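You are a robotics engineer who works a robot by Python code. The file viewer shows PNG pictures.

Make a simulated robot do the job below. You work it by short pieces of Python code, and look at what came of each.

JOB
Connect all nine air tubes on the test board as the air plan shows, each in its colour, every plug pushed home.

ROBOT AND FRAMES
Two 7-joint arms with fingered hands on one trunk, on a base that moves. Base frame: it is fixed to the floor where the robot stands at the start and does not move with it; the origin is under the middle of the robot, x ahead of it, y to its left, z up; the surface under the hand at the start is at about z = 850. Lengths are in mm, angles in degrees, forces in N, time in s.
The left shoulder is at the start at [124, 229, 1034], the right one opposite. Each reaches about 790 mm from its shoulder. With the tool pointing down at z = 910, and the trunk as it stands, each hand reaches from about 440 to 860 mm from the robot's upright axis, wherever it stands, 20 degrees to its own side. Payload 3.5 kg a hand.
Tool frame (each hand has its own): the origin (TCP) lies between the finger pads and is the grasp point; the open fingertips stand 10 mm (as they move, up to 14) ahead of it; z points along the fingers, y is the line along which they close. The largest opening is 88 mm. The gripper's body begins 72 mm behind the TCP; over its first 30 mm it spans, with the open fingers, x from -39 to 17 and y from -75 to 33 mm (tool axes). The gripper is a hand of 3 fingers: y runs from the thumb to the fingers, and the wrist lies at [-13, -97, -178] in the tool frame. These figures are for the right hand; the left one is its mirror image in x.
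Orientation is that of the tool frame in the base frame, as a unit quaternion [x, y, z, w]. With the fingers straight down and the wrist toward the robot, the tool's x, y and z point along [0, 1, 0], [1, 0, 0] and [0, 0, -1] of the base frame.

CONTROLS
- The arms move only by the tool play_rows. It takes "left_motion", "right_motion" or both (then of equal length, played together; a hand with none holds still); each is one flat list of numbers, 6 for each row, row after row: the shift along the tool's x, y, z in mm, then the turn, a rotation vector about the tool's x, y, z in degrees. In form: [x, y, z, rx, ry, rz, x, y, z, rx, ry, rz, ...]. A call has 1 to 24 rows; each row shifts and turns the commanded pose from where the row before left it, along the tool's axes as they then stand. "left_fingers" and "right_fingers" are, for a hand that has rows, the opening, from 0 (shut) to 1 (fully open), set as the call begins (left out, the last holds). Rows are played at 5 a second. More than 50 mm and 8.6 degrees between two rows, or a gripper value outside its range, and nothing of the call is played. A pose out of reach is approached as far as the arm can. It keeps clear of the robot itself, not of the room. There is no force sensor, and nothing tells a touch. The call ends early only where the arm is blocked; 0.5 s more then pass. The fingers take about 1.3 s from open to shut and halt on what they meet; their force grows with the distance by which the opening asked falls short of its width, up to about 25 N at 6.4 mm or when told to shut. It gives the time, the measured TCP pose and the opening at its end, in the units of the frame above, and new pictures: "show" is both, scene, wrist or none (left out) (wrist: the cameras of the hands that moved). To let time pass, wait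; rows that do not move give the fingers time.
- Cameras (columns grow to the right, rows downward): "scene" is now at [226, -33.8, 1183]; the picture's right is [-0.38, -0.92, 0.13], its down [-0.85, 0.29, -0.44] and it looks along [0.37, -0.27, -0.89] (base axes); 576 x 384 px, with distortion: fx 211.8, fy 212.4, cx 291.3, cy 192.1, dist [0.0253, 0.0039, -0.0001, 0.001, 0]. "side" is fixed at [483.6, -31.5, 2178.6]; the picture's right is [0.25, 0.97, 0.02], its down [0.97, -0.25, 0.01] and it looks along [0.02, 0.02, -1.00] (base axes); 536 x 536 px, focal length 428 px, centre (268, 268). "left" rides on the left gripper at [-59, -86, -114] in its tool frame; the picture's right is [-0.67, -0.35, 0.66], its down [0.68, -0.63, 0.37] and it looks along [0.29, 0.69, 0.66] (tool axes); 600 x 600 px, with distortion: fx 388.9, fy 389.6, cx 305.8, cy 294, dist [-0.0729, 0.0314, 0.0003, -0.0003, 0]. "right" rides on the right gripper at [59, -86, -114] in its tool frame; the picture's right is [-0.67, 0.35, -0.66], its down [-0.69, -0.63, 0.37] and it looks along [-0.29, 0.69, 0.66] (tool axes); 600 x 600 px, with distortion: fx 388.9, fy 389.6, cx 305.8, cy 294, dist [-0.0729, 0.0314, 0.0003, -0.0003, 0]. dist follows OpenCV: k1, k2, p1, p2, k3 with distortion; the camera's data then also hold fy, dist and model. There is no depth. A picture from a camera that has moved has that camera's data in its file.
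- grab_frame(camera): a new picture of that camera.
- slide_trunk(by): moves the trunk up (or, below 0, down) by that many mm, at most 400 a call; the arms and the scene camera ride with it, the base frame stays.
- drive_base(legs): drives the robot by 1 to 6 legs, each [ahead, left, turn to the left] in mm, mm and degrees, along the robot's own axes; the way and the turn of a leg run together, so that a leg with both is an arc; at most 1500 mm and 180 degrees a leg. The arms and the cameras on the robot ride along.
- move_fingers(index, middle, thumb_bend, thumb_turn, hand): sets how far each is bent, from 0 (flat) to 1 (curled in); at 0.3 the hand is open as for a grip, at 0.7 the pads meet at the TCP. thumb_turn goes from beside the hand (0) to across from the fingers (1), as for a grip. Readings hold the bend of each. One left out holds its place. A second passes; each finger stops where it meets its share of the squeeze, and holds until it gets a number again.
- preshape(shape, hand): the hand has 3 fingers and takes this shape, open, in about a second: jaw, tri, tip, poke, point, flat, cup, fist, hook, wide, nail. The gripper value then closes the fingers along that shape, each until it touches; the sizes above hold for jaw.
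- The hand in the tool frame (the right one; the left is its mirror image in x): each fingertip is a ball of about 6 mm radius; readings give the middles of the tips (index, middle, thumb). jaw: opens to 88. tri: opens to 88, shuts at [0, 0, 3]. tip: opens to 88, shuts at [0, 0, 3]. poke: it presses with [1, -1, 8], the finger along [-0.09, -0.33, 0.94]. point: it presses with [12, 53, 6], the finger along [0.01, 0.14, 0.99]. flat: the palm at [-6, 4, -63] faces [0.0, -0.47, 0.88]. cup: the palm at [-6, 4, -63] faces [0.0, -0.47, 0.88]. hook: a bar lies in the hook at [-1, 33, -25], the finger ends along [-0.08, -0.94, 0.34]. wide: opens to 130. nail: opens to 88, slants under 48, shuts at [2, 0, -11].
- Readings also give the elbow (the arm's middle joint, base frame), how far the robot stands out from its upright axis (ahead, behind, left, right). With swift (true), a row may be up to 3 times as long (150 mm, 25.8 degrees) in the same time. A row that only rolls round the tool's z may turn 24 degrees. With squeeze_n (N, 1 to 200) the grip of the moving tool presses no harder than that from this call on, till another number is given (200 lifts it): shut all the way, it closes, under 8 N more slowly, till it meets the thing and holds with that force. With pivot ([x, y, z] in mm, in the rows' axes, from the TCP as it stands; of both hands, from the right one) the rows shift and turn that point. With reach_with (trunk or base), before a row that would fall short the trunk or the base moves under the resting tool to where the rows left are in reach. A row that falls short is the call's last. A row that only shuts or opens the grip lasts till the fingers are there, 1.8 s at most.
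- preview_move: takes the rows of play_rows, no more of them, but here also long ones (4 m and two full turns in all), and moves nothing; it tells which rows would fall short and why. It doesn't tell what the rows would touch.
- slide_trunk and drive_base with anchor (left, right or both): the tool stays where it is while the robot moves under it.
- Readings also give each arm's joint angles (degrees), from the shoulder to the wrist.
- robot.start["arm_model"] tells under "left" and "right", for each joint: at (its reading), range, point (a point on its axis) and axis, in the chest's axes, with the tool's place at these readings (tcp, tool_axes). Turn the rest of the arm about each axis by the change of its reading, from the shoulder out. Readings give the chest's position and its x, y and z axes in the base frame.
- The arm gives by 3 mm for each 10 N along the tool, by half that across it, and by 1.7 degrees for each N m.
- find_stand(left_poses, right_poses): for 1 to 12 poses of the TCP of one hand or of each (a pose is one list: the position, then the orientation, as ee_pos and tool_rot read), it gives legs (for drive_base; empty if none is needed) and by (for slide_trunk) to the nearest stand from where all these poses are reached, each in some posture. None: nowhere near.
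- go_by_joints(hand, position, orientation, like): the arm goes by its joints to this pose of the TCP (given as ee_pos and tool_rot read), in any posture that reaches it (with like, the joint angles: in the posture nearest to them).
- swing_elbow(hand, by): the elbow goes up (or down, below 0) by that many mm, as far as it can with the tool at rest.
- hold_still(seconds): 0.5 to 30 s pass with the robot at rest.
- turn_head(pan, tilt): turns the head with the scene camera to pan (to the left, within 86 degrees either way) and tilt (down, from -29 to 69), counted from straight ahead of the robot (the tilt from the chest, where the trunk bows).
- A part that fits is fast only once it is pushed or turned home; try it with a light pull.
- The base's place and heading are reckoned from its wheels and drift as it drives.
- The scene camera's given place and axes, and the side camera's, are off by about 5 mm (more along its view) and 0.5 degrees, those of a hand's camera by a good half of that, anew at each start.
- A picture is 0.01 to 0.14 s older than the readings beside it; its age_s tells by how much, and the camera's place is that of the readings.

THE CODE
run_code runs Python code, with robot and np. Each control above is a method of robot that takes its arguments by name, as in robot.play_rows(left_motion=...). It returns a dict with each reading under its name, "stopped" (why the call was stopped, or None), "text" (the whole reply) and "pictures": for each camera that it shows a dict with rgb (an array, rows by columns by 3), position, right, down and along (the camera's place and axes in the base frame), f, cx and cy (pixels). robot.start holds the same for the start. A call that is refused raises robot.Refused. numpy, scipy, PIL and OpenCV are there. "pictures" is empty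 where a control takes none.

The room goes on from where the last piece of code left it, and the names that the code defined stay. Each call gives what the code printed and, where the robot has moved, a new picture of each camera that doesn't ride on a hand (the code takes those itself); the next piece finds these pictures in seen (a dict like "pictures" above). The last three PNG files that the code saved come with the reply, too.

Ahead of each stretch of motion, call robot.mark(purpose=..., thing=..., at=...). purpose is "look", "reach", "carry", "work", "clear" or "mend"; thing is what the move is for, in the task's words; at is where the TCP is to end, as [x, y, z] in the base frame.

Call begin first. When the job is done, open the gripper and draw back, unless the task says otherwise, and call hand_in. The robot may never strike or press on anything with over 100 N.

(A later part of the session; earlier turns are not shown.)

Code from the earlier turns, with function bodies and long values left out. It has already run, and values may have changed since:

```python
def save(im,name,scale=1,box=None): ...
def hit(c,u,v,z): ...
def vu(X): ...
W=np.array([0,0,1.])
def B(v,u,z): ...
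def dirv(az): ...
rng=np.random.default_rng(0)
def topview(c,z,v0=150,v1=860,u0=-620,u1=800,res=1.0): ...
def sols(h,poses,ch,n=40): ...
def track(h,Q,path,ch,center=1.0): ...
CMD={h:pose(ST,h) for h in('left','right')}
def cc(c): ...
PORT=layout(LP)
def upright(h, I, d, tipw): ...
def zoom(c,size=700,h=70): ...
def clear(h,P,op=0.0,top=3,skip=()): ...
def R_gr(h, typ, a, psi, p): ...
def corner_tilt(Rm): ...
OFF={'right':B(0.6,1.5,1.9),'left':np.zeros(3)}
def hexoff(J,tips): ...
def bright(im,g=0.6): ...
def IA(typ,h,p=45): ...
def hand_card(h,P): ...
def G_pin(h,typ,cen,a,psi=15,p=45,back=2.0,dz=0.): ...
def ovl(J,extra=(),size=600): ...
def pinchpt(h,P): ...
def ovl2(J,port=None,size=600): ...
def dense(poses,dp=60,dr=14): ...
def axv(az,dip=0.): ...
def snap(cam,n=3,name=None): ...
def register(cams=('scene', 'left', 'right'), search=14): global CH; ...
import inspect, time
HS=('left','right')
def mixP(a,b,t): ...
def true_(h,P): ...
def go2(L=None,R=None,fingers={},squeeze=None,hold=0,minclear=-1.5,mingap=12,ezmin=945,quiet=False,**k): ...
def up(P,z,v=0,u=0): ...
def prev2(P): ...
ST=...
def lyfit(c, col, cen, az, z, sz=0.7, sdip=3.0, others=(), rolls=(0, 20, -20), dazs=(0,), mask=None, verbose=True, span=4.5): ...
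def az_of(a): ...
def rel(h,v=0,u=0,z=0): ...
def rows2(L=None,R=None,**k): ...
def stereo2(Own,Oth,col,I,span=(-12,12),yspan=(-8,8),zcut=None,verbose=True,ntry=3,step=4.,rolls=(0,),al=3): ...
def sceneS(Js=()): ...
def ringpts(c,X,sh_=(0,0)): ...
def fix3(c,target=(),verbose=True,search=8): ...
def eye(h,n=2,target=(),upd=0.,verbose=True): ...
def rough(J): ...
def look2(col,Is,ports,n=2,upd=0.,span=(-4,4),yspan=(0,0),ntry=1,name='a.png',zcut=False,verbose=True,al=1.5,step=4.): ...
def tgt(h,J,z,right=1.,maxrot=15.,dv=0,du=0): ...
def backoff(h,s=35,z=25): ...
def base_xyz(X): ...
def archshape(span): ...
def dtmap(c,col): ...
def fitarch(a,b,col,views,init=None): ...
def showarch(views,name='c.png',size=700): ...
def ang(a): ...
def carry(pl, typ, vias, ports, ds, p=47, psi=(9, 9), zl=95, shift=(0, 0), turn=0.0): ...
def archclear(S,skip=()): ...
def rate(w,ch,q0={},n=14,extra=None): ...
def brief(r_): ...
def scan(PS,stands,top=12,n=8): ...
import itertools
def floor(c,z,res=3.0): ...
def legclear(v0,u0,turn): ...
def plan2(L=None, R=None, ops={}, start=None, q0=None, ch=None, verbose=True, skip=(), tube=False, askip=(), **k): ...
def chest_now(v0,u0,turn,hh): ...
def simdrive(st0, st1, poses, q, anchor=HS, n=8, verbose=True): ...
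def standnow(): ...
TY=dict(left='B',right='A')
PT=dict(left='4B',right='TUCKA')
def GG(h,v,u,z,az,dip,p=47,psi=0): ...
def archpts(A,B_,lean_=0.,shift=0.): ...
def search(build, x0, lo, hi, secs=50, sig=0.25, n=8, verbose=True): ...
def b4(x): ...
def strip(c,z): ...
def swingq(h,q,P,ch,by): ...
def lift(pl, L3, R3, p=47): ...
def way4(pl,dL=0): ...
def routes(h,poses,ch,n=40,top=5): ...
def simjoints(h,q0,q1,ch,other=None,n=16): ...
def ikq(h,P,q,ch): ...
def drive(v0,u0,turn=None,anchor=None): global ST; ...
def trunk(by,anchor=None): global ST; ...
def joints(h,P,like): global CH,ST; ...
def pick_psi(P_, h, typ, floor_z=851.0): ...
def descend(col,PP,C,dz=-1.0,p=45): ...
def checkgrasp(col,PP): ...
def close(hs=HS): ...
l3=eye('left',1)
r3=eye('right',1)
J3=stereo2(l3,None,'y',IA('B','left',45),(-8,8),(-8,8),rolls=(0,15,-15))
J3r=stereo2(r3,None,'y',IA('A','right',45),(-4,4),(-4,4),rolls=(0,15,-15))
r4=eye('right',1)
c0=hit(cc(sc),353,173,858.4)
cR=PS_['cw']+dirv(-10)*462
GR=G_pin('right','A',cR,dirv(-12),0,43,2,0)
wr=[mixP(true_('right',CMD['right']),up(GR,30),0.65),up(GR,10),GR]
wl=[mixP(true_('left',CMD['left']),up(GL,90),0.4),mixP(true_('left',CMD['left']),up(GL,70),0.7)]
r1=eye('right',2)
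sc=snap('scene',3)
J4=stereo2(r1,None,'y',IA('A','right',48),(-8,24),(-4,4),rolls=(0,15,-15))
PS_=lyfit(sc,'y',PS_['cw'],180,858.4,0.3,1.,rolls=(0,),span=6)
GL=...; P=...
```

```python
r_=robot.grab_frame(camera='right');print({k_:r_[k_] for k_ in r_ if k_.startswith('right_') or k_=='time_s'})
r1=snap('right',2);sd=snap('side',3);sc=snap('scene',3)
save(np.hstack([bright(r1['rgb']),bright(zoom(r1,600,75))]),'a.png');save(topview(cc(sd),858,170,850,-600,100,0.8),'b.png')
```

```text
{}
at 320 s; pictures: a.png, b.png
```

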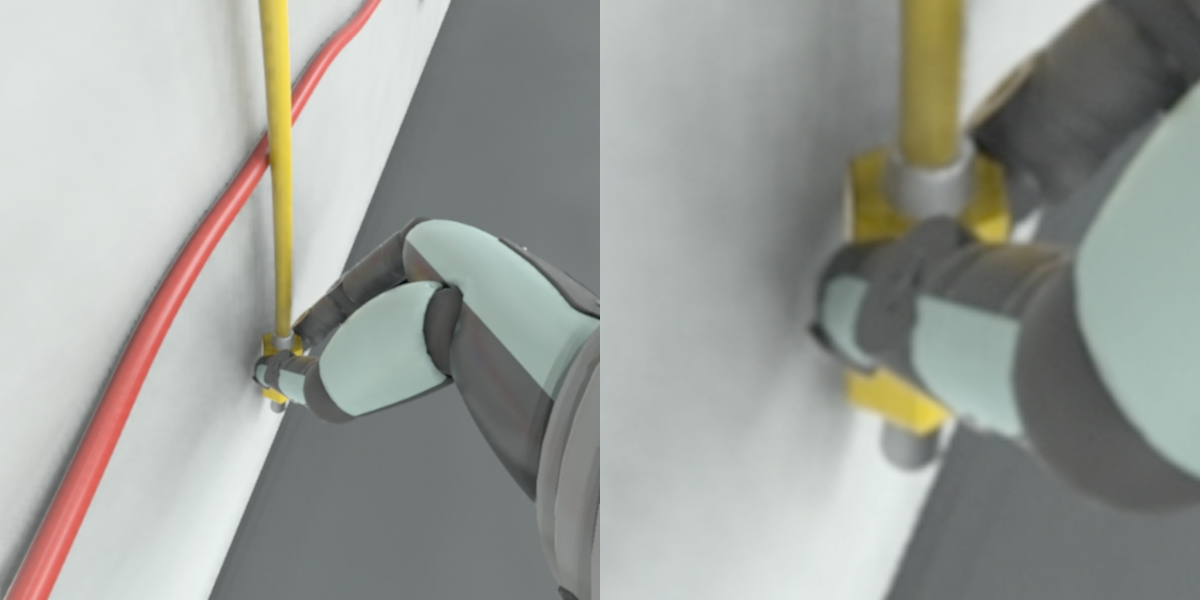

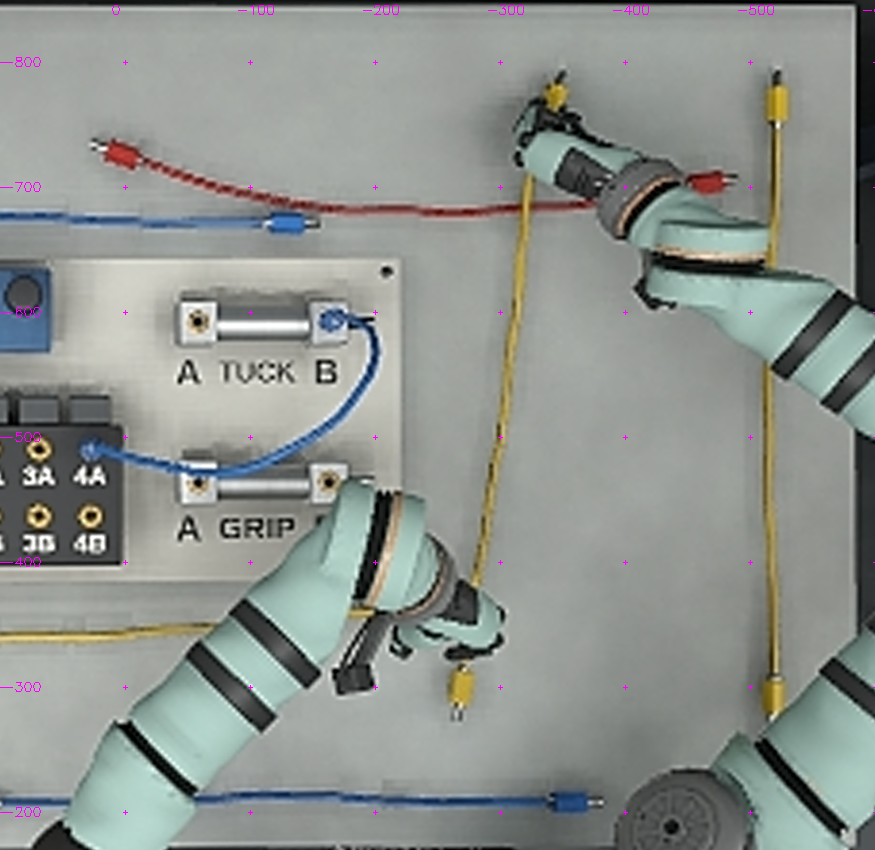

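```python
def route(h,poses,ch,q0=None,n=14,sign=0):
    if q0 is None:
        S=sols(h,[poses[0]],ch,n)[0]
        if sign: S=[s for s in S if s[0][5]*sign>0]
        if not S: return None
        Q=np.array([s[0] for s in S])
    else: Q=np.atleast_2d(np.array(q0,float))
    T=track(h,Q,dense(poses),ch);q2=T['hist'][:,:,1].min(0);q6=np.abs(T['hist'][:,:,5]).max(0)
    sc=np.minimum.reduce([T['mg'],(T['ez']-930)/2,T['card']/1.5,T['self']/1.5+5,25-T['err']*10,(q2+2)*1.6,(135-q6)*1.0]);i=int(sc.argmax())
    return dict(s=round(float(sc[i])),mg=round(T['mg'][i]),ez=round(T['ez'][i]),card=round(T['card'][i]),self=round(T['self'][i]),err=round(T['err'][i],1),Q0=T['hist'][1,i].round(),Q=T['Q'][i].round(),hist=T['hist'][:,i],q2=round(q2[i]))
def brief(r_): return 'none' if r_ is None else 's%d mg%d ez%d card%d self%d q2 %d err%.0f %s->%s'%(r_['s'],r_['mg'],r_['ez'],r_['card'],r_['self'],r_['q2'],r_['err'],r_['Q0'].astype(int).tolist(),r_['Q'].astype(int).tolist())
PS_=lyfit(sc,'y',hit(cc(sc),357,178,858.4),172,858.4,0.3,1.,rolls=(0,),span=4.5)
pl=dict(left=(PS_['cw'],az_of(PS_['a']),10),right=(B(772,-344,858.6),-12,10))
for tL in('B','A'):
    TY['left']=tL;GL=G_pin('left',tL,pl['left'][0],dirv(pl['left'][1]),10,47,2,0);GR=G_pin('right','A',pl['right'][0],dirv(-12),10,45,2,0);out=[]
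    for st in itertools.product((-50,),(-120,-180,-240,-300),(0,12,25,38),(0,60)):
        if legclear(*st[:3])<25: continue
        ch=chest_now(*st);o={h:route(h,[up(G_,35),G_,up(G_,40)],ch,None,10) for h,G_ in(('left',GL),('right',GR))};out.append((st,[o[h]['s'] if o[h] else -99 for h in HS]))
    print(tL,sorted(out,key=lambda o:-min(o[1]))[:12])
TY['left']='B'
```

```text
plug [ 299.2 -269.3  858.4] az 168.3 dip 0.0 corner -25 support [0.76] med 0.23
B [((-50, -120, 0, 0), [18, 25]), ((-50, -180, 12, 0), [17, 25]), ((-50, -180, 12, 60), [5, 25]), ((-50, -240, 25, 0), [1, 25]), ((-50, -120, 0, 60), [17, -5]), ((-50, -120, 12, 0), [-7, 25]), ((-50, -240, 25, 60), [-12, 25]), ((-50, -300, 38, 0), [-21, 25]), ((-50, -120, 12, 60), [-22, 21]), ((-50, -180, 25, 0), [-24, 25]), ((-50, -120, 25, 0), [-99, 25]), ((-50, -120, 25, 60), [-99, 25])]
A [((-50, -120, 0, 0), [-99, 25]), ((-50, -120, 0, 60), [-99, -5]), ((-50, -120, 12, 0), [-99, 25]), ((-50, -120, 12, 60), [-99, 25]), ((-50, -120, 25, 0), [-99, 25]), ((-50, -120, 25, 60), [-99, 25]), ((-50, -120, 38, 0), [-99, 25]), ((-50, -120, 38, 60), [-99, 25]), ((-50, -180, 12, 0), [-99, 25]), ((-50, -180, 12, 60), [-99, 25]), ((-50, -180, 25, 0), [-99, 25]), ((-50, -180, 25, 60), [-99, 25])]
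at 320 s; pictures: none, as the robot has not moved
```

```python
GL=G_pin('left','B',pl['left'][0],dirv(172),10,47,2,0);pl['left']=(pl['left'][0],172,10)
def b4(x):
    v0,u0,tn,hh,lv,lu,ca,dv,dL,dR,z3,rv,ru=x;L3=B(lv,lu,z3);w=lift(pl,L3,L3+dirv(ca)*434)
    w['left']+=[GG('left',385,-60,985,170+dL,88),GG('left',420,15,975,180+dL,90),upright('left',IA('B','left',47),dL,PORT['4B']+W*12),upright('left',IA('B','left',47),dL,PORT['4B']-W*14)]
    w['right']+=[GG('right',rv,ru,985,dv-180,88),GG('right',630,-55,970,dR-180,90),upright('right',IA('A','right',47),dR,PORT['TUCKA']+W*12),upright('right',IA('A','right',47),dR,PORT['TUCKA']-W*14)]
    return (v0,u0,tn,hh),{h:[up(G_,35),G_]+w[h] for h,G_ in(('left',GL),('right',GR))}
def search(build,x0,lo,hi,secs=50,sig=0.25,n=8,verbose=True,sign={},q0={}):
    lo,hi=np.array(lo,float),np.array(hi,float);x0=np.array(x0,float)
    def ev(x):
        st,w=build(x)[:2];lc=legclear(*st[:3])
        if lc<25: return -500+lc,None
        ch=chest_now(*st);o={}
        for h in w:
            r_=route(h,w[h],ch,q0.get(h),n,sign.get(h,0))
            if r_ is None: return -400,None
            o[h]=r_
        s=[r_['s'] for r_ in o.values()]+[min(hand_card(h,p_) for p_ in w[h])/1.5 for h in w];return min(s)+0.15*np.mean(np.minimum(s,45)),o
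    best=(*ev(x0),x0);t0=time.time();k=0
    while time.time()-t0<secs:
        k+=1;m=rng.random(len(x0))<0.4;x=np.clip(best[2]+m*rng.normal(0,1,len(x0))*(hi-lo)*sig*rng.choice([0.3,1,1.6]),lo,hi);s,o=ev(x)
        if s>best[0]: best=(s,o,x)
    if verbose:
        print(k,'tries; score %.0f'%best[0],best[2].round().astype(int).tolist())
        for h,r_ in (best[1] or {}).items(): print('  ',h,brief(r_))
    return best
best=search(b4,[-50,-175,17,-20,370,-120,-42,135,0,160,955,660,-225],[-90,-260,0,-70,300,-240,-55,110,-25,157,940,645,-270],[-50,-100,38,100,385,-60,-10,170,15,175,980,690,-180],secs=75,sig=0.15,n=12)
```

```text
198 tries; score 13 [-50, -232, 25, -70, 345, -60, -42, 138, -9, 159, 948, 645, -230]
   left s12 mg29 ez986 card61 self37 q2 6 err0 [141, 7, -88, 62, -46, 102, 121]->[107, 70, -60, 112, -77, 52, 90]
   right s9 mg9 ez961 card568 self124 q2 39 err2 [93, 91, -55, 85, -111, 63, 112]->[106, 56, -60, 58, -70, 90, 150]
at 320 s; pictures: none, as the robot has not moved
```

```python
def ride(st0,st1,P,n=8):
    c0=chest_now(*st0);o=[]
    for t in np.linspace(0,1,n+1)[1:]:
        ch=chest_now(*(np.array(st0)*(1-t)+np.array(st1)*t));Q_=ch[1]@c0[1].T;A,B_=[ch[0]+Q_@(pinchpt(h,P[h])-c0[0]) for h in HS];o.append(round(archclear((archpts(A,B_),np.full(41,3.)))[0]))
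    print('   tube to arches',o,'ends',vu(A).round(),vu(B_).round())
s0=standnow();stA=(-52,-180,11,s0[3]);stB=(-52,-190,33,s0[3])
st=dict(left=true_('left',CMD['left']),right=up(GR,35));P,info,q=plan2(None,[st['right']],ops=dict(right=.3))
Pz,q,ch=simdrive(s0,stA,st,q)
P,info,q=plan2([up(GL,35),GL],[up(GR,35),GR],ops=dict(left=.3,right=.3),start=Pz,q0=q,ch=ch)
L3=B(315,-215,955);w=lift(pl,L3,L3+dirv(-25)*434);w['left']+=[GG('left',345,-235,985,160,88)];w['right']+=[GG('right',630,-365,985,-42,88)]
P,info,q=plan2(w['left'],w['right'],ops=dict(left=.1,right=.1),start=dict(left=GL,right=GR),q0=q,ch=ch,tube=True)
Pe={h:w[h][-1] for h in HS};ride(stA,stB,Pe);Pz,q,ch=simdrive(stA,stB,Pe,q,anchor=())
w2=dict(left=[GG('left',415,10,975,175,90),upright('left',IA('B','left',47),-8,PORT['4B']+W*12),upright('left',IA('B','left',47),-8,PORT['4B']-W*14)],right=[GG('right',630,-55,970,-19,90),upright('right',IA('A','right',47),161,PORT['TUCKA']+W*12),upright('right',IA('A','right',47),161,PORT['TUCKA']-W*14)])
P,info,q=plan2(w2['left'],w2['right'],ops=dict(left=.1,right=.1),start=Pz,q0=q,ch=ch,tube=True)
```

```text
right {'err': 0.0, 'mg': 43, 'ez': 1070, 'card': 680, 'self': 302, 'clear': ('index/table', 17.4, 1), 'q': [63, 102, -48, 93, 91, -46, -24], 'arch': (177, '4A-TUCKB', 2), 'archend': 177}
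   {'gap': (150, 2), 'rows': 2}
   drive (mg,card,arch,clear,err) {'left': [33, 148, 29, 83, 0], 'right': [51, 670, 177, 33, 0]} leg 71
   left {'err': 0.0, 'mg': 34, 'ez': 1046, 'card': 160, 'self': 118, 'clear': ('index/table', -2.4, 5), 'q': [116, 12, -86, 72, -57, 85, 134], 'arch': (26, '4A-TUCKB', 2), 'archend': 44}
   right {'err': 0.0, 'mg': 63, 'ez': 976, 'card': 670, 'self': 238, 'clear': ('index/table', -2.2, 5), 'q': [81, 59, -46, 65, 90, -58, -49], 'arch': (177, '4A-TUCKB', 4), 'archend': 177}
   {'gap': (110, 4), 'rows': 5}
   left {'err': 0.0, 'mg': 10, 'ez': 1056, 'card': 106, 'self': 20, 'clear': ('index/table', 15.5, 1), 'q': [126, 44, -73, 127, -122, 47, 162], 'arch': (39, '4A-TUCKB', 2), 'archend': 163}
   right {'err': 51.7, 'mg': 4, 'ez': 985, 'card': 667, 'self': 174, 'clear': ('index/table', 15.6, 1), 'q': [106, 47, 56, 6, 76, -147, 27], 'arch': (180, '4A-TUCKB', 1), 'archend': 196}
   {'gap': (75, 6), 'rows': 14, 'tube': [(475,), (473,), (467,), (461,), (457,), (452,), (448,), (443,), (437,), (426,), (404,), (378,), (352, 153), (326, 157), (313, 161)]}
   tube to arches [139, 117, 95, 74, 56, 44, 39, 42] ends [337. -92. 987.] [ 649. -106.  987.]
   drive (mg,card,arch,clear,err) {'left': [13, 75, 140, 124, 0], 'right': [4, 527, 54, 70, 9]} leg 73
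   left {'err': 0.0, 'mg': 20, 'ez': 981, 'card': 63, 'self': 37, 'clear': ('index/manifold', 8.7, 7), 'q': [91, 43, -56, 102, -99, 55, 91], 'arch': (43, '4A-TUCKB', 6), 'archend': 45}
   right {'err': 45.3, 'mg': 4, 'ez': 1031, 'card': 471, 'self': 188, 'clear': ('index/tuck', 9.1, 7), 'q': [99, 39, 33, 6, 99, -142, 22], 'arch': (1, '4A-TUCKB', 7), 'archend': 1}
   {'gap': (115, 0), 'rows': 7, 'tube': [(313, 42), (300, 52), (276, 68), (253, 73), (228, 63), (196, 51), (172, 44), (172, 45)]}
at 320 s; pictures: none, as the robot has not moved
```

```python
def routeN(h,segs,q0=None,n=12,sign=0):
    # segs: [(stand,poses)]; between two segments the hand rides with the base (same joints)
    ch=chest_now(*segs[0][0])
    if q0 is None:
        S=[s for s in sols(h,[segs[0][1][0]],ch,n)[0] if s[0][5]*sign>=0]
        if not S: return None
        Q=np.array([s[0] for s in S])
    else: Q=np.atleast_2d(np.array(q0,float))
    Q0=Q.copy();sc=np.full(len(Q),999.);det=[];last=None
    for st_,poses in segs:
        c2=chest_now(*st_)
        if last is not None: Q_=c2[1]@ch[1].T;poses=[(c2[0]+Q_@(last[0]-ch[0]),Q_@last[1])]+poses
        ch=c2;T=track(h,Q,dense(poses),ch);Q=T['Q'];last=poses[-1];q2=T['hist'][:,:,1].min(0);q6=np.abs(T['hist'][:,:,5]).max(0)
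        d=np.array([T['mg'],(T['ez']-925)/2,np.minimum(T['card'],min(hand_card(h,p_) for p_ in poses))/1.5,T['self']/1.5+5,30-T['err']*10,(q2+2)*1.6,145-q6]);det.append(d);sc=np.minimum(sc,d.min(0))
    i=int(sc.argmax());return dict(s=float(sc[i]),det=np.min([d[:,i] for d in det],0).round().astype(int).tolist(),Q0=Q0[i].round().astype(int).tolist(),Q=Q[i].round().astype(int).tolist())
def searchN(build,x0,lo,hi,secs=50,sig=0.2,n=10,sign={},q0={}):
    lo,hi=np.array(lo,float),np.array(hi,float);x0=np.array(x0,float)
    def ev(x):
        w,pen=build(x);lc=min(legclear(*s_[0][:3]) for s_ in next(iter(w.values())))
        if lc<25: return -500+lc,{}
        o={h:routeN(h,w[h],q0.get(h),n,sign.get(h,0)) for h in w}
        if any(r_ is None for r_ in o.values()): return -400,{}
        s=[r_['s'] for r_ in o.values()]+[pen];return min(s)+0.2*np.mean(np.minimum(s,40)),o
    best=(*ev(x0),x0);t0=time.time();k=0
    while time.time()-t0<secs:
        k+=1;m=rng.random(len(x0))<0.35;x=np.clip(best[2]+m*rng.normal(0,1,len(x0))*(hi-lo)*sig*rng.choice([0.3,1,1.6]),lo,hi);s,o=ev(x)
        if s>best[0]: best=(s,o,x)
    print(k,'tries; score %.0f'%best[0],best[2].round().astype(int).tolist(),'pen',round(build(best[2])[1]),'(mg,ez,card,self,err,q2,q6)')
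    for h,r_ in best[1].items(): print('  ',h,r_['det'],r_['Q0'],'->',r_['Q'])
    return best
def b5(x):
    uA,tA,uB,tB,hh,lv,lu,ca,l2v,l2u,dl2,r2v,r2u,dr2,dL,dR=x;L3=B(lv,lu,950);w=lift(pl,L3,L3+dirv(ca)*434);A_=(-52,uA,tA,hh);B2=(-52,uB,tB,hh)
    w['left']+=[GG('left',l2v,l2u,980,180+dl2,88)];w['right']+=[GG('right',r2v,r2u,980,dr2-180,88)]
    w2=dict(left=[GG('left',415,10,975,180+dL,90),upright('left',IA('B','left',47),dL,PORT['4B']+W*12),upright('left',IA('B','left',47),dL,PORT['4B']-W*14)],right=[GG('right',630,-55,965,dR-180,90),upright('right',IA('A','right',47),dR,PORT['TUCKA']+W*12),upright('right',IA('A','right',47),dR,PORT['TUCKA']-W*14)])
    c0,c1=chest_now(*A_),chest_now(*B2);Q_=c1[1]@c0[1].T;e=[vu(c1[0]+Q_@(pinchpt(h,w[h][-1])-c0[0])) for h in HS];sp=np.hypot(l2v-r2v,l2u-r2u)
    pen=min(40,30+min(0,e[1][0]-645),30+min(0,400-e[0][0]),30+min(0,340-sp),30+min(0,sp-220),30+min(0,r2v-610))
    return {h:[(A_,[up(G_,35),G_]+w[h]),(B2,w2[h])] for h,G_ in(('left',GL),('right',GR))},pen
x0=[-180,11,-200,30,0,340,-170,-40,370,-150,-10,630,-330,125,-8,160];lo=[-240,0,-290,10,-40,290,-240,-60,330,-240,-30,580,-400,100,-25,157];hi=[-120,22,-120,45,90,385,-80,-10,410,-40,20,680,-200,160,15,172]
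bN=searchN(b5,x0,lo,hi,45,sign=dict(left=1,right=-1));bP=searchN(b5,x0,lo,hi,45,sign=dict(left=1,right=1))
```

```text
139 tries; score 15 [-179, 12, -198, 29, 15, 327, -117, -39, 390, -135, -13, 668, -312, 125, -9, 160] pen 30 (mg,ez,card,self,err,q2,q6)
   left [14, 72, 50, 52, 30, 17, 60] [123, 10, -94, 68, -45, 85, 128] -> [103, 56, -78, 106, -74, 34, 87]
   right [15, 11, 312, 133, 30, 70, 23] [105, 67, -94, 65, 114, -36, -56] -> [76, 44, -16, 54, 138, -111, 29]
133 tries; score 21 [-180, 12, -227, 30, 16, 385, -112, -60, 382, -150, -20, 634, -292, 130, -11, 157] pen 19 (mg,ez,card,self,err,q2,q6)
   left [17, 53, 32, 62, 30, 17, 46] [112, 10, -78, 69, -68, 93, 135] -> [95, 54, -67, 101, -76, 46, 76]
   right [29, 66, 312, 135, 30, 85, 47] [113, 65, -108, 65, -71, 30, 102] -> [99, 62, -85, 58, -42, 75, 137]
at 320 s; pictures: none, as the robot has not moved
```

```python
x5=bN[2].copy();x5[4]=standnow()[3];stA=(-52,x5[0],x5[1],x5[4]);stB=(-52,x5[2],x5[3],x5[4])
robot.mark(purpose='mend',thing='new grip on both plugs of the yellow tube',at=base_xyz(GR[0]))
rows2(None,[rel('right',0,0,0.5)],fingers=dict(right=.3),quiet=True)
go2(None,[up(true_('right',CMD['right']),14),up(GR,40)],minclear=-3)
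drive(*stA[:3],anchor='both');register()
sc=snap('scene',3);PS_=lyfit(sc,'y',PS_['cw'],172,858.4,0.3,1.,rolls=(0,),span=6)
GL=G_pin('left','B',PS_['cw'],dirv(az_of(PS_['a'])),10,45,2,0)
P,info,q=plan2([up(GL,48),GL],None,ops=dict(left=.3))
if prev2(P):
    go2([up(GL,48)],None,fingers=dict(left=.29));l1=eye('left',2);r1=eye('right',2)
    PL=lyfit(l1,'y',PS_['cw'],az_of(PS_['a']),858.4,1.0,mask='own');PR=lyfit(r1,'y',B(772,-344,859),-12,859,1.2,span=9)
    save(np.hstack([ovl(PL),ovl(PR)]),'a.png');save(np.hstack([bright(l1['rgb']),bright(r1['rgb'])]),'b.png')
```

```text
right vu [ 768.5 -340.4  899.9] meas-cmd(vu) [1.  2.8 1.9] rot [-0.2 -0.2 -0. ] w 28.4 q [ 62 104 -47  95  91 -46 -24] elbow [ 426.4 -585.7 1075.9] t 322.8 stopped: None
leg [ 44. 102. -26.] now (array([ -47.2, -180.8]), np.float64(11.917778973390007)) None | time_s: 327.1
drift [-2.7  4.5] turn 0.42 {'scene': 9, 'left': 0, 'right': 0} med 0.15
plug [ 299.5 -271.3  858.4] az 170.8 dip 0.0 corner -2 support [0.79] med 0.14
   left {'err': 0.0, 'mg': 33, 'ez': 1034, 'card': 160, 'self': 120, 'clear': ('index/table', -2.4, 5), 'q': [114, 10, -84, 70, -60, 89, 133], 'arch': (25, '4A-TUCKB', 2), 'archend': 45}
   {'gap': (112, 3), 'rows': 5}
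every row is in reach
left vu [ 302.6 -273.8  908.1] meas-cmd(vu) [-1.5 -1.3  0.7] rot [ 0.  -0.   0.2] w 24.5 q [117  12 -78  72 -62  93 137] elbow [ 328.8   38.3 1054.9] t 328.2 stopped: None
left fix none
   true-cmd [-1.2 -1.4 -1.1]
right fix none
   true-cmd [0.5 0.5 3.7]
plug [ 296.5 -277.6  858.4] az 157.6 dip 0.1 corner -19 support [0.7, 0.67, 0.71] med 0.20
plug [ 767.4 -340.   859.6] az -14.7 dip 3.3 corner -0 support [0.91, 0.84, 0.91] med 0.12
at 328 s; pictures: scene, side, a.png, b.png
```

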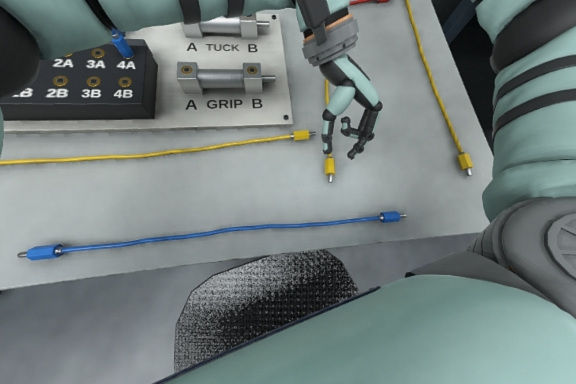

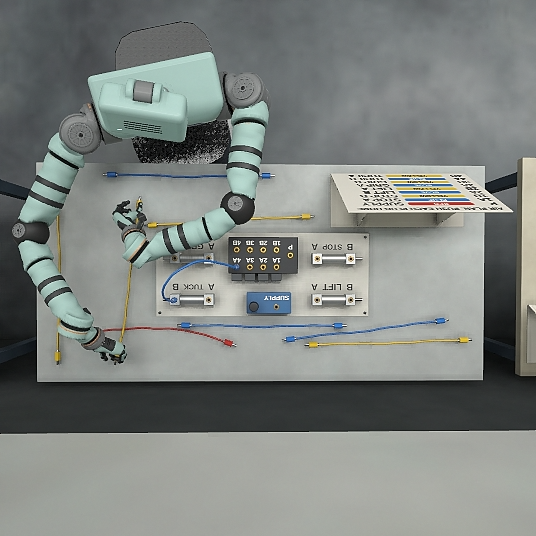

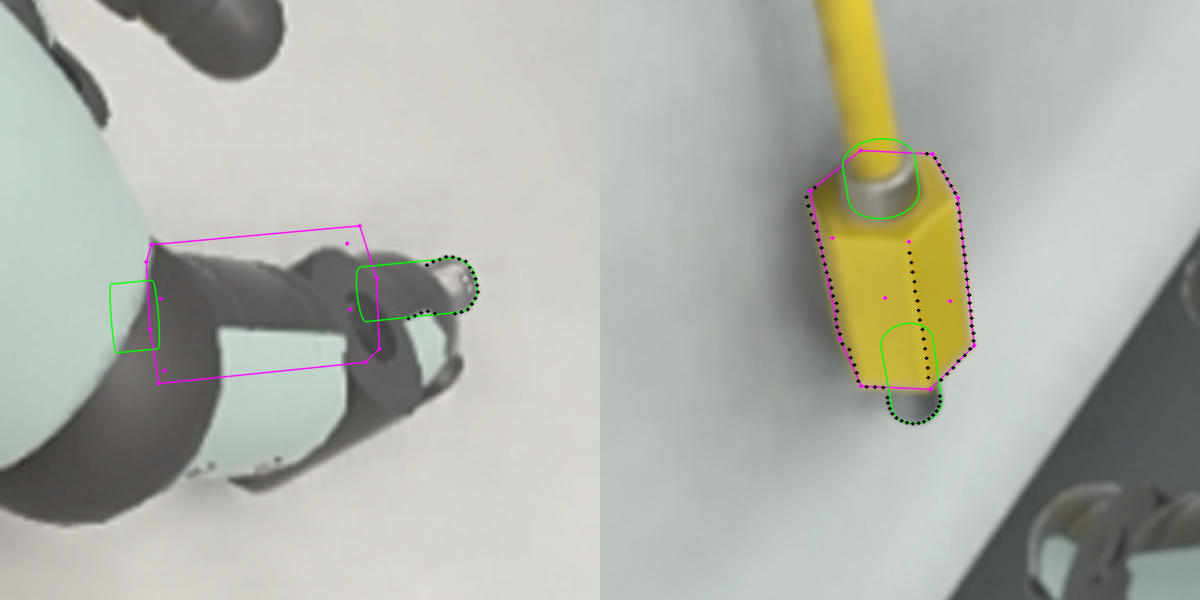

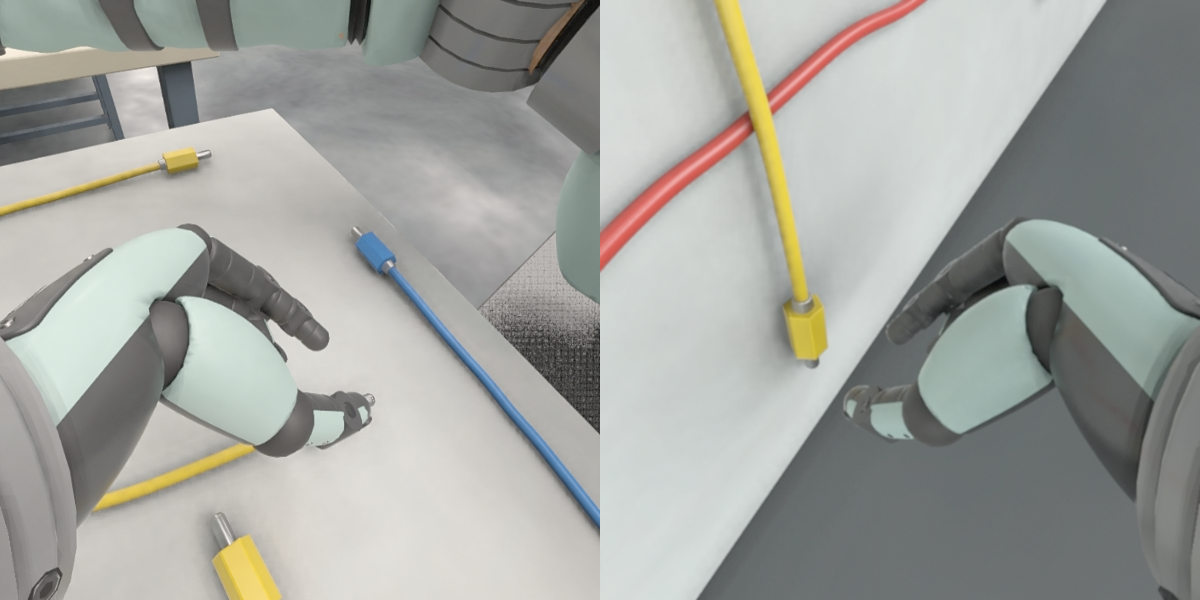

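```python
def pick_psi(P_,h,typ,floor_z=851.):
    # thumb-up roll that meets a pair of flats as nearly as the table allows
    lim=np.degrees(np.arcsin(np.clip((P_['cw'][2]-floor_z-6+0.8)/15,0.16,0.36)));ct=corner_tilt(P_['Rw']);out=[];lo=-3 if P_['cw'][2]-floor_z<9.5 else -10
    for psi in np.arange(lo,lim+.1,1.):
        R=R_gr(h,typ,P_['a'],psi,45);l=np.cross(W,P_['a']);y=R[:,1]*np.sign(R[:,1]@l);t=np.degrees(np.arcsin(y[2]));out.append((abs((t-ct+30)%60-30)+(5 if psi>3 else 0),psi))
    return max(out)[1]
GR=G_pin('right','A',PR['cw'],dirv(az_of(PR['a'])),10,45,2,0)
go2([up(GL,14)],[up(GR,14)],fingers=dict(right=.29),dp=20)
l1=eye('left',2);r1=eye('right',2)
PL=lyfit(l1,'y',PS_['cw'],az_of(PS_['a']),858.4,1.0,mask='own');PR=lyfit(r1,'y',PR['cw'],-14,859.3,1.2,mask='own')
save(np.hstack([ovl(PL),ovl(PR)]),'b.png')
def descend(col,PP,C,dz=-0.8,p=45):
    G={}
    for h in PP:
        OFF[h]=OFF[h]*0.3+0.7*C[h]['off'];psi=pick_psi(PP[h],h,TY[h]);a=PP[h]['a'];a=axv(az_of(a),max(0,np.degrees(np.arcsin(-a[2]))));PP[h]['psi']=psi
        G[h]=G_pin(h,TY[h],PP[h]['cw']-(C[h]['off']-OFF[h]),a,psi,p,2,dz);print(h,'psi %.0f'%psi,clear(h,G[h],0.27,2))
    go2(*[([up(G[h],13)] if CMD[h][0][2]-G[h][0][2]>20 else [mixP(true_(h,CMD[h]),G[h],0.5)])+[G[h]] if h in G else None for h in HS],minclear=-4,dp=18);return G
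PP=dict(left=PL,right=PR)
if min(PL['sup'],PR['sup'])>0.7: G=descend('y',PP,dict(left=l1,right=r1));e=checkgrasp('y',PP)
```

```text
left vu [ 302.6 -275.1  873.1] meas-cmd(vu) [-1.5 -2.6 -0.3] rot [-0.   0.   0.4] w 24.5 q [114  11 -80  72 -63  90 136] elbow [ 328.6   37.9 1035.2] t 329.7 stopped: None
right vu [ 764.2 -339.5  876.6] meas-cmd(vu) [ 1.  -0.4  3.7] rot [-0.   0.3 -0.2] w 27.9 q [ 82  64 -48  73  87 -60 -38] elbow [ 383.9 -534.5  991.1] t 329.7 stopped: None
left fix none
   true-cmd [-2.6 -2.1  1.2]
right fix none
   true-cmd [ 1.2 -1.3  4.4]
plug [ 296.2 -272.7  858.9] az 172.0 dip -1.9 corner 0 support [0.86, 0.86, 0.86] med 0.15
plug [ 766.  -341.9  859.9] az -14.1 dip 3.7 corner -1 support [0.91, 0.8, 0.91] med 0.09
left psi 10 [('index/table', -2.7), ('thumb/table', 4.3)]
right psi 14 [('index/table', -3.2), ('thumb/table', 6.8)]
left vu [ 302.4 -273.7  860.9] meas-cmd(vu) [-0.4 -2.   2.5] rot [-0.5 -0.1  0.3] w 25.4 q [112  11 -81  73 -64  88 137] elbow [ 331.6   43.5 1026.5] t 330.4 stopped: None
right vu [ 759.9 -338.5  863.9] meas-cmd(vu) [-1.7  0.4  7. ] rot [-0.1 -0.1 -0.2] w 27.8 q [ 84  61 -50  69  90 -65 -40] elbow [ 392.  -522.5  993.3] t 330.4 stopped: None
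left plug-pinch (along,left,up) [ 1.5 -0.3 -1.1] sup 0.83 tip z [856.9 863.9] true-cmd [-1.  -1.9  3.3]
right plug-pinch (along,left,up) [ 2.9 -0.5 -1.4] sup 0.73 tip z [857.5 867.7] true-cmd [0.3 0.4 7.3]
at 330 s; pictures: scene, side, b.png, a.png
```

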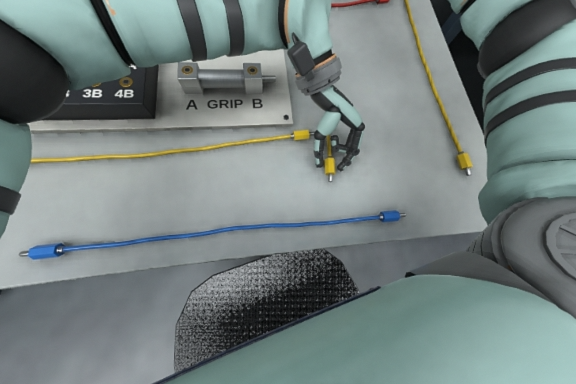

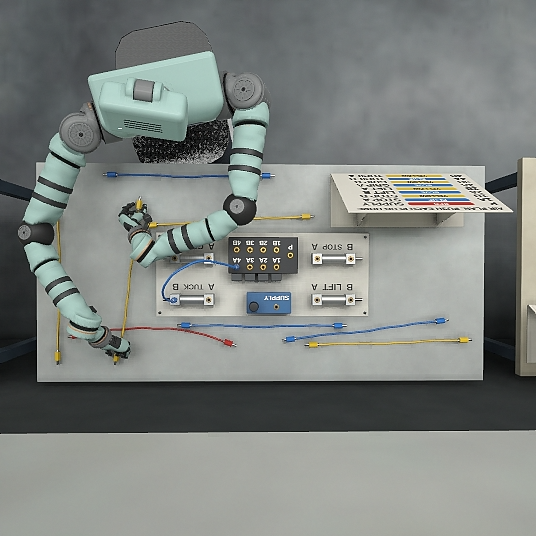

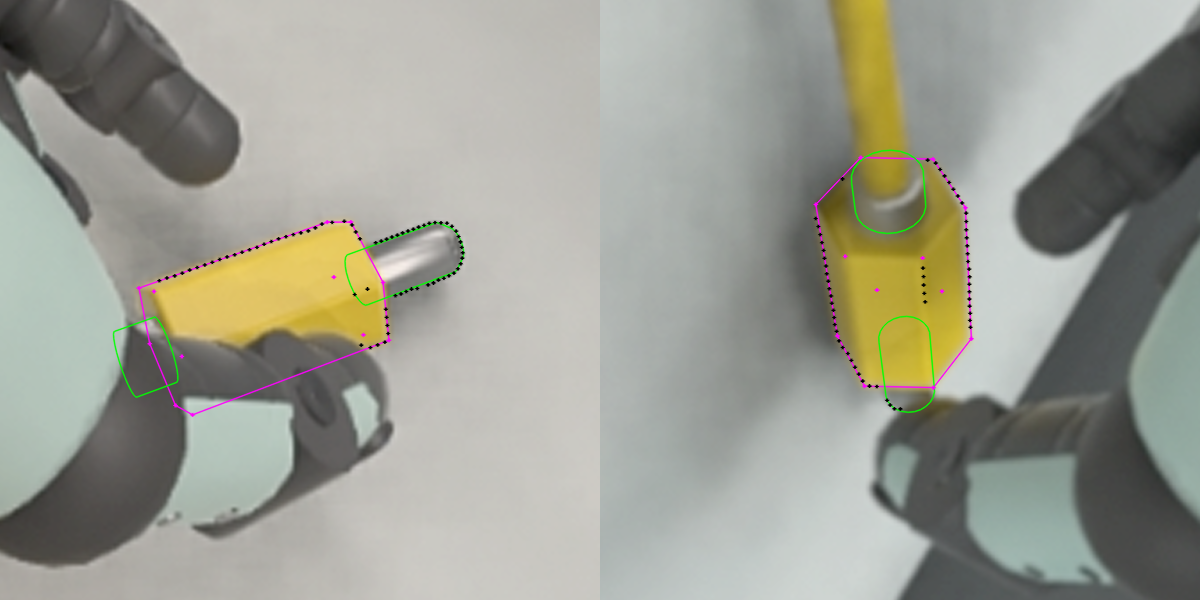

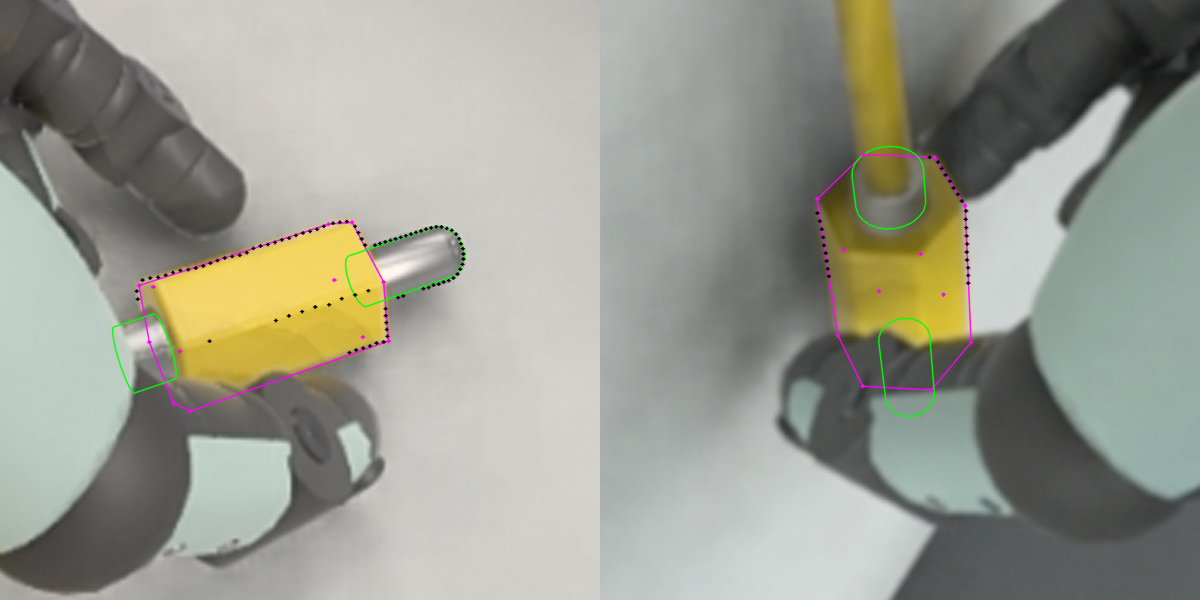

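```python
def seat(col,hs=HS,p=45,name='a.png'):
    ims=[];out={}
    for h in hs:
        c=eye(h,1,verbose=False);J=stereo2(c,None,col,IA(TY[h],h,p),(-4,4),(-4,4),rolls=(0,15,-15),verbose=False);T_=np.array(c['tips'])[[0,2]];loc=(T_-J['c'])@J['R'];an=np.degrees(np.arctan2(loc[:,1],loc[:,0]))
        f0=np.round((an[0]-30)/60)*60+30;e=ang(an-[f0,f0+180]);out[h]=J;J['seat']=e
        print(h,'pads off their flats (deg)',e.round(),'along',loc[:,2].round(1),'pitch %.0f'%J['p'],'sup %.2f'%J['sup']);ims.append(ovl(J,size=520))
    if name: save(np.hstack(ims),name)
    return out
close();Js=seat('y')
```

```text
left tips [[0.6, 10.9, 3.1], [-0.9, -11.2, 1.8]] apart 22.2 w 10.8
right tips [[1.2, 9.3, 2.3], [0.2, -11.8, 1.7]] apart 21.1 w 8.8
left pads off their flats (deg) [ 1. 17.] along [-0.5 -0.7] pitch 46 sup 0.94
right pads off their flats (deg) [18. -4.] along [-4.5 -5.2] pitch 45 sup 0.87
at 332 s; pictures: scene, side, a.png
```

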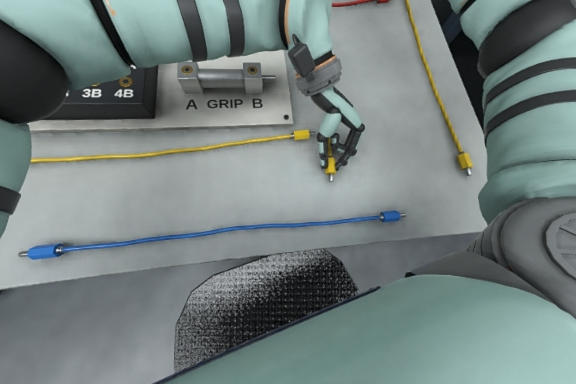

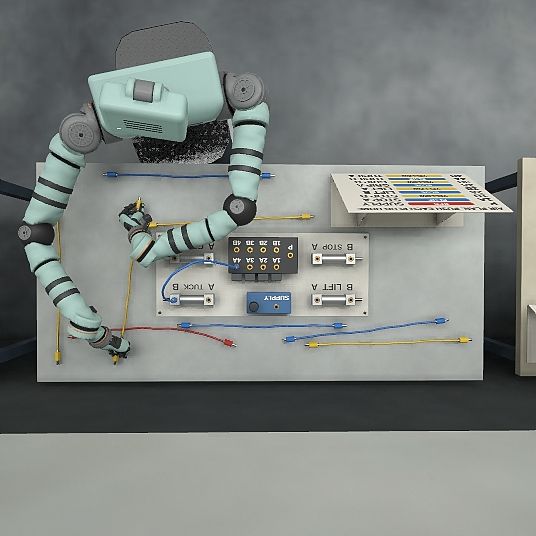

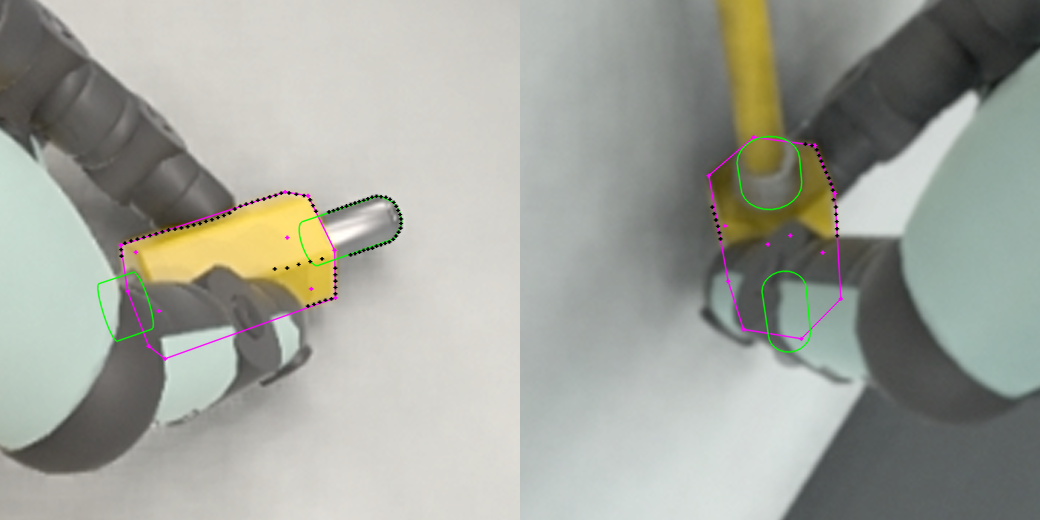

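```python
OFF['left']=B(-1,-1.5,0.5);OFF['right']=B(0.7,0.5,3)
pl=dict(left=(Js['left']['cw'],az_of(PL['a']),10),right=(PR['cw'],az_of(PR['a']),14))
w=b5(x5)[0];wl=w['left'][0][1][2:];wr=w['right'][0][1][2:]
P,info,q=plan2(wl,wr,tube=True,dp=36,dr=7.5)
if prev2(P):
    robot.mark(purpose='carry',thing='yellow tube to 4B and TUCK A',at=base_xyz(PORT['TUCKA']+W*30))
    go2(wl,wr,dp=36,dr=7.5,ezmin=925)
    l4=snap('left',1);r4=snap('right',1);save(np.hstack([bright(l4['rgb']),bright(r4['rgb'])]),'a.png')
    for h in HS: print(np.array(ST[h+'_fingertips'])[[0,2]].tolist())
```

```text
left {'err': 0.0, 'mg': 14, 'ez': 1038, 'card': 50, 'self': 63, 'clear': ('index/table', 14.2, 1), 'q': [113, 60, -67, 130, -115, 50, 147], 'arch': (37, '4A-TUCKB', 2), 'archend': 106}
   right {'err': 0.0, 'mg': 25, 'ez': 993, 'card': 671, 'self': 235, 'clear': ('index/table', 13.7, 1), 'q': [85, 57, -19, 49, 137, -106, 35], 'arch': (165, '4A-TUCKB', 16), 'archend': 165}
   {'gap': (111, 1), 'rows': 16, 'tube': [(469,), (468,), (465,), (461,), (457,), (454,), (450,), (446,), (442,), (437,), (429,), (413,), (394,), (375,), (356, 72), (338, 68), (329, 68)]}
every row is in reach
left vu [ 388.4 -134.5  983.5] meas-cmd(vu) [-1.4 -1.5 -0. ] rot [ 0.1 -0.2  0.2] w 11.0 q [ 113   60  -65  131 -115   52  147] elbow [ 248.4  264.2 1101.8] t 336.2 stopped: None
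right vu [ 668.3 -314.9  982.9] meas-cmd(vu) [-0.3 -1.2  2.3] rot [-0.1 -0.  -0.1] w 9.1 q [ 88  65 -38  52 149 -96  29] elbow [ 389.  -530.1 1018.2] t 336.2 stopped: None
[[0.4, 12.6, 3.1], [-0.1, -11.2, 1.7]]
[[-0.1, 9.3, 3.4], [1.8, -11.5, 2.2]]
at 336 s; pictures: scene, side, a.png
```

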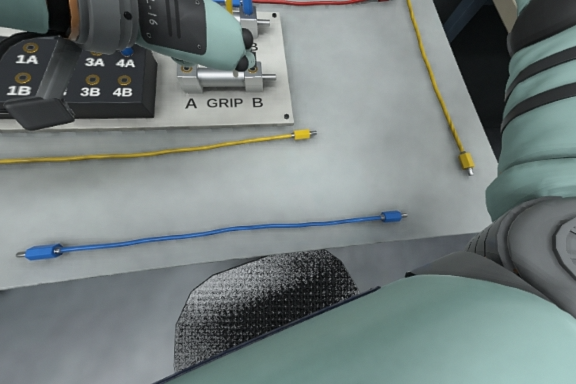

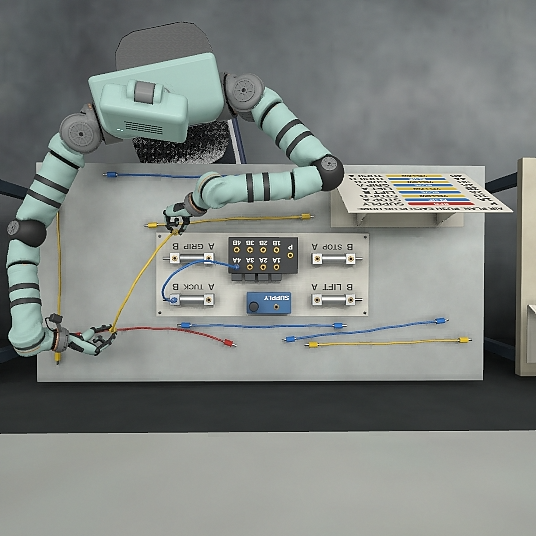

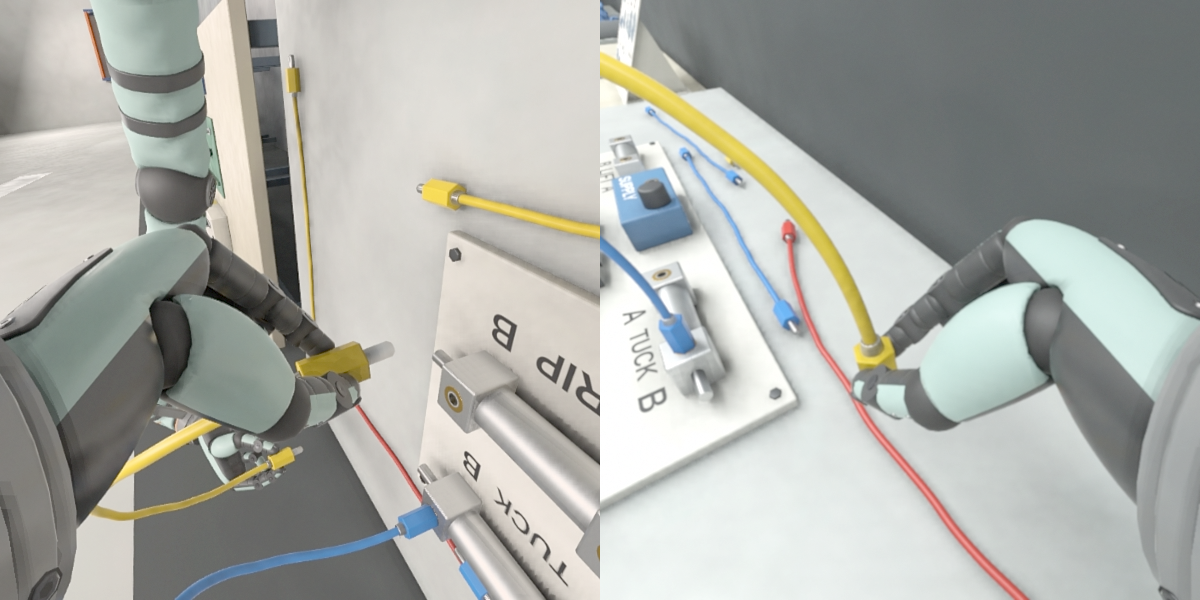

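```python
l4=eye('left',3);r4=eye('right',3)
JR=stereo2(r4,l4,'y',IA('A','right',48),(-8,12),(-8,8),rolls=(0,12,-12));JL=stereo2(l4,None,'y',IA('B','left',48),(-8,12),(-4,4),rolls=(0,12,-12))
save(np.hstack([ovl2(JR,None,500),ovl(JL,size=500)]),'a.png')
s0=standnow();stB=(-50,-198,30,s0[3]);Pn={h:true_(h,CMD[h]) for h in HS};qn={h:ST[h+'_joint angles'] for h in HS}
ride(s0,stB,Pn);Pz,q,ch=simdrive(s0,stB,Pn,qn,anchor=())
def down(Is,ds,vias,z=10):
    return {h:[upright(h,Is[h],v_[3],B(v_[0],v_[1],v_[2]-26.5)) for v_ in vias[h]]+[upright(h,Is[h],ds[h],PORT[PT[h]]+W*z)] for h in Is}
w2=down(dict(left=JL,right=JR),dict(left=-9,right=160),dict(left=[(420,15,978,-9)],right=[(635,-58,968,158)]))
P,info,q=plan2(w2['left'],w2['right'],ops=dict(left=.1,right=.1),start=Pz,q0=q,ch=ch,tube=True)
```

```text
left fix (array([ 0.7, -0.1,  1.1]), array([-0.02, -0.05,  0.  ]), 'GRIPB(-0.0,0.0)')
   true-cmd [ 0.7 -1.2  0.7]
right fix (array([-0.1,  0.5,  0.9]), array([ 0.11,  0.  , -0.  ]), 'TUCKA(-0.0,-0.0)')
   true-cmd [ 0.3 -1.3  3.2]
right in hand: pitch 53.7 yaw -2.7 along 4.6 out 2.6 y -0.5 support [0.9  0.88] med 0.19 [32, 43] lean [ 2.8 -8.6] alts [[2.0, -1.1, 0.7], [-0.9, 1.1, -0.2]]
left in hand: pitch 55.5 yaw -2.6 along -0.2 out -2.2 y -0.9 support [0.95] med 0.11 [93] lean [-9.9  4.9] alts []
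   tube to arches [55, 42, 32, 26, 24, 28, 35, 44] ends [354. -21. 982.] [ 672. -106.  982.]
   drive (mg,card,arch,clear,err) {'left': [14, 51, 100, 92, 0], 'right': [17, 544, 71, 79, 0]} leg 83
   left {'err': 0.0, 'mg': 17, 'ez': 981, 'card': 65, 'self': 80, 'clear': ('thumb/manifold', 30.6, 5), 'q': [88, 51, -54, 110, -98, 44, 95], 'arch': (41, '4A-TUCKB', 5), 'archend': 41}
   right {'err': 0.0, 'mg': 22, 'ez': 928, 'card': 470, 'self': 204, 'clear': ('thumb/tuck', 34.7, 5), 'q': [77, 41, -1, 53, 142, -125, 41], 'arch': (34, '4A-TUCKB', 5), 'archend': 34}
   {'gap': (155, 5), 'rows': 5, 'tube': [(329, 44), (310, 55), (271, 73), (228, 57), (189, 45), (173, 41)]}
at 336 s; pictures: a.png
```

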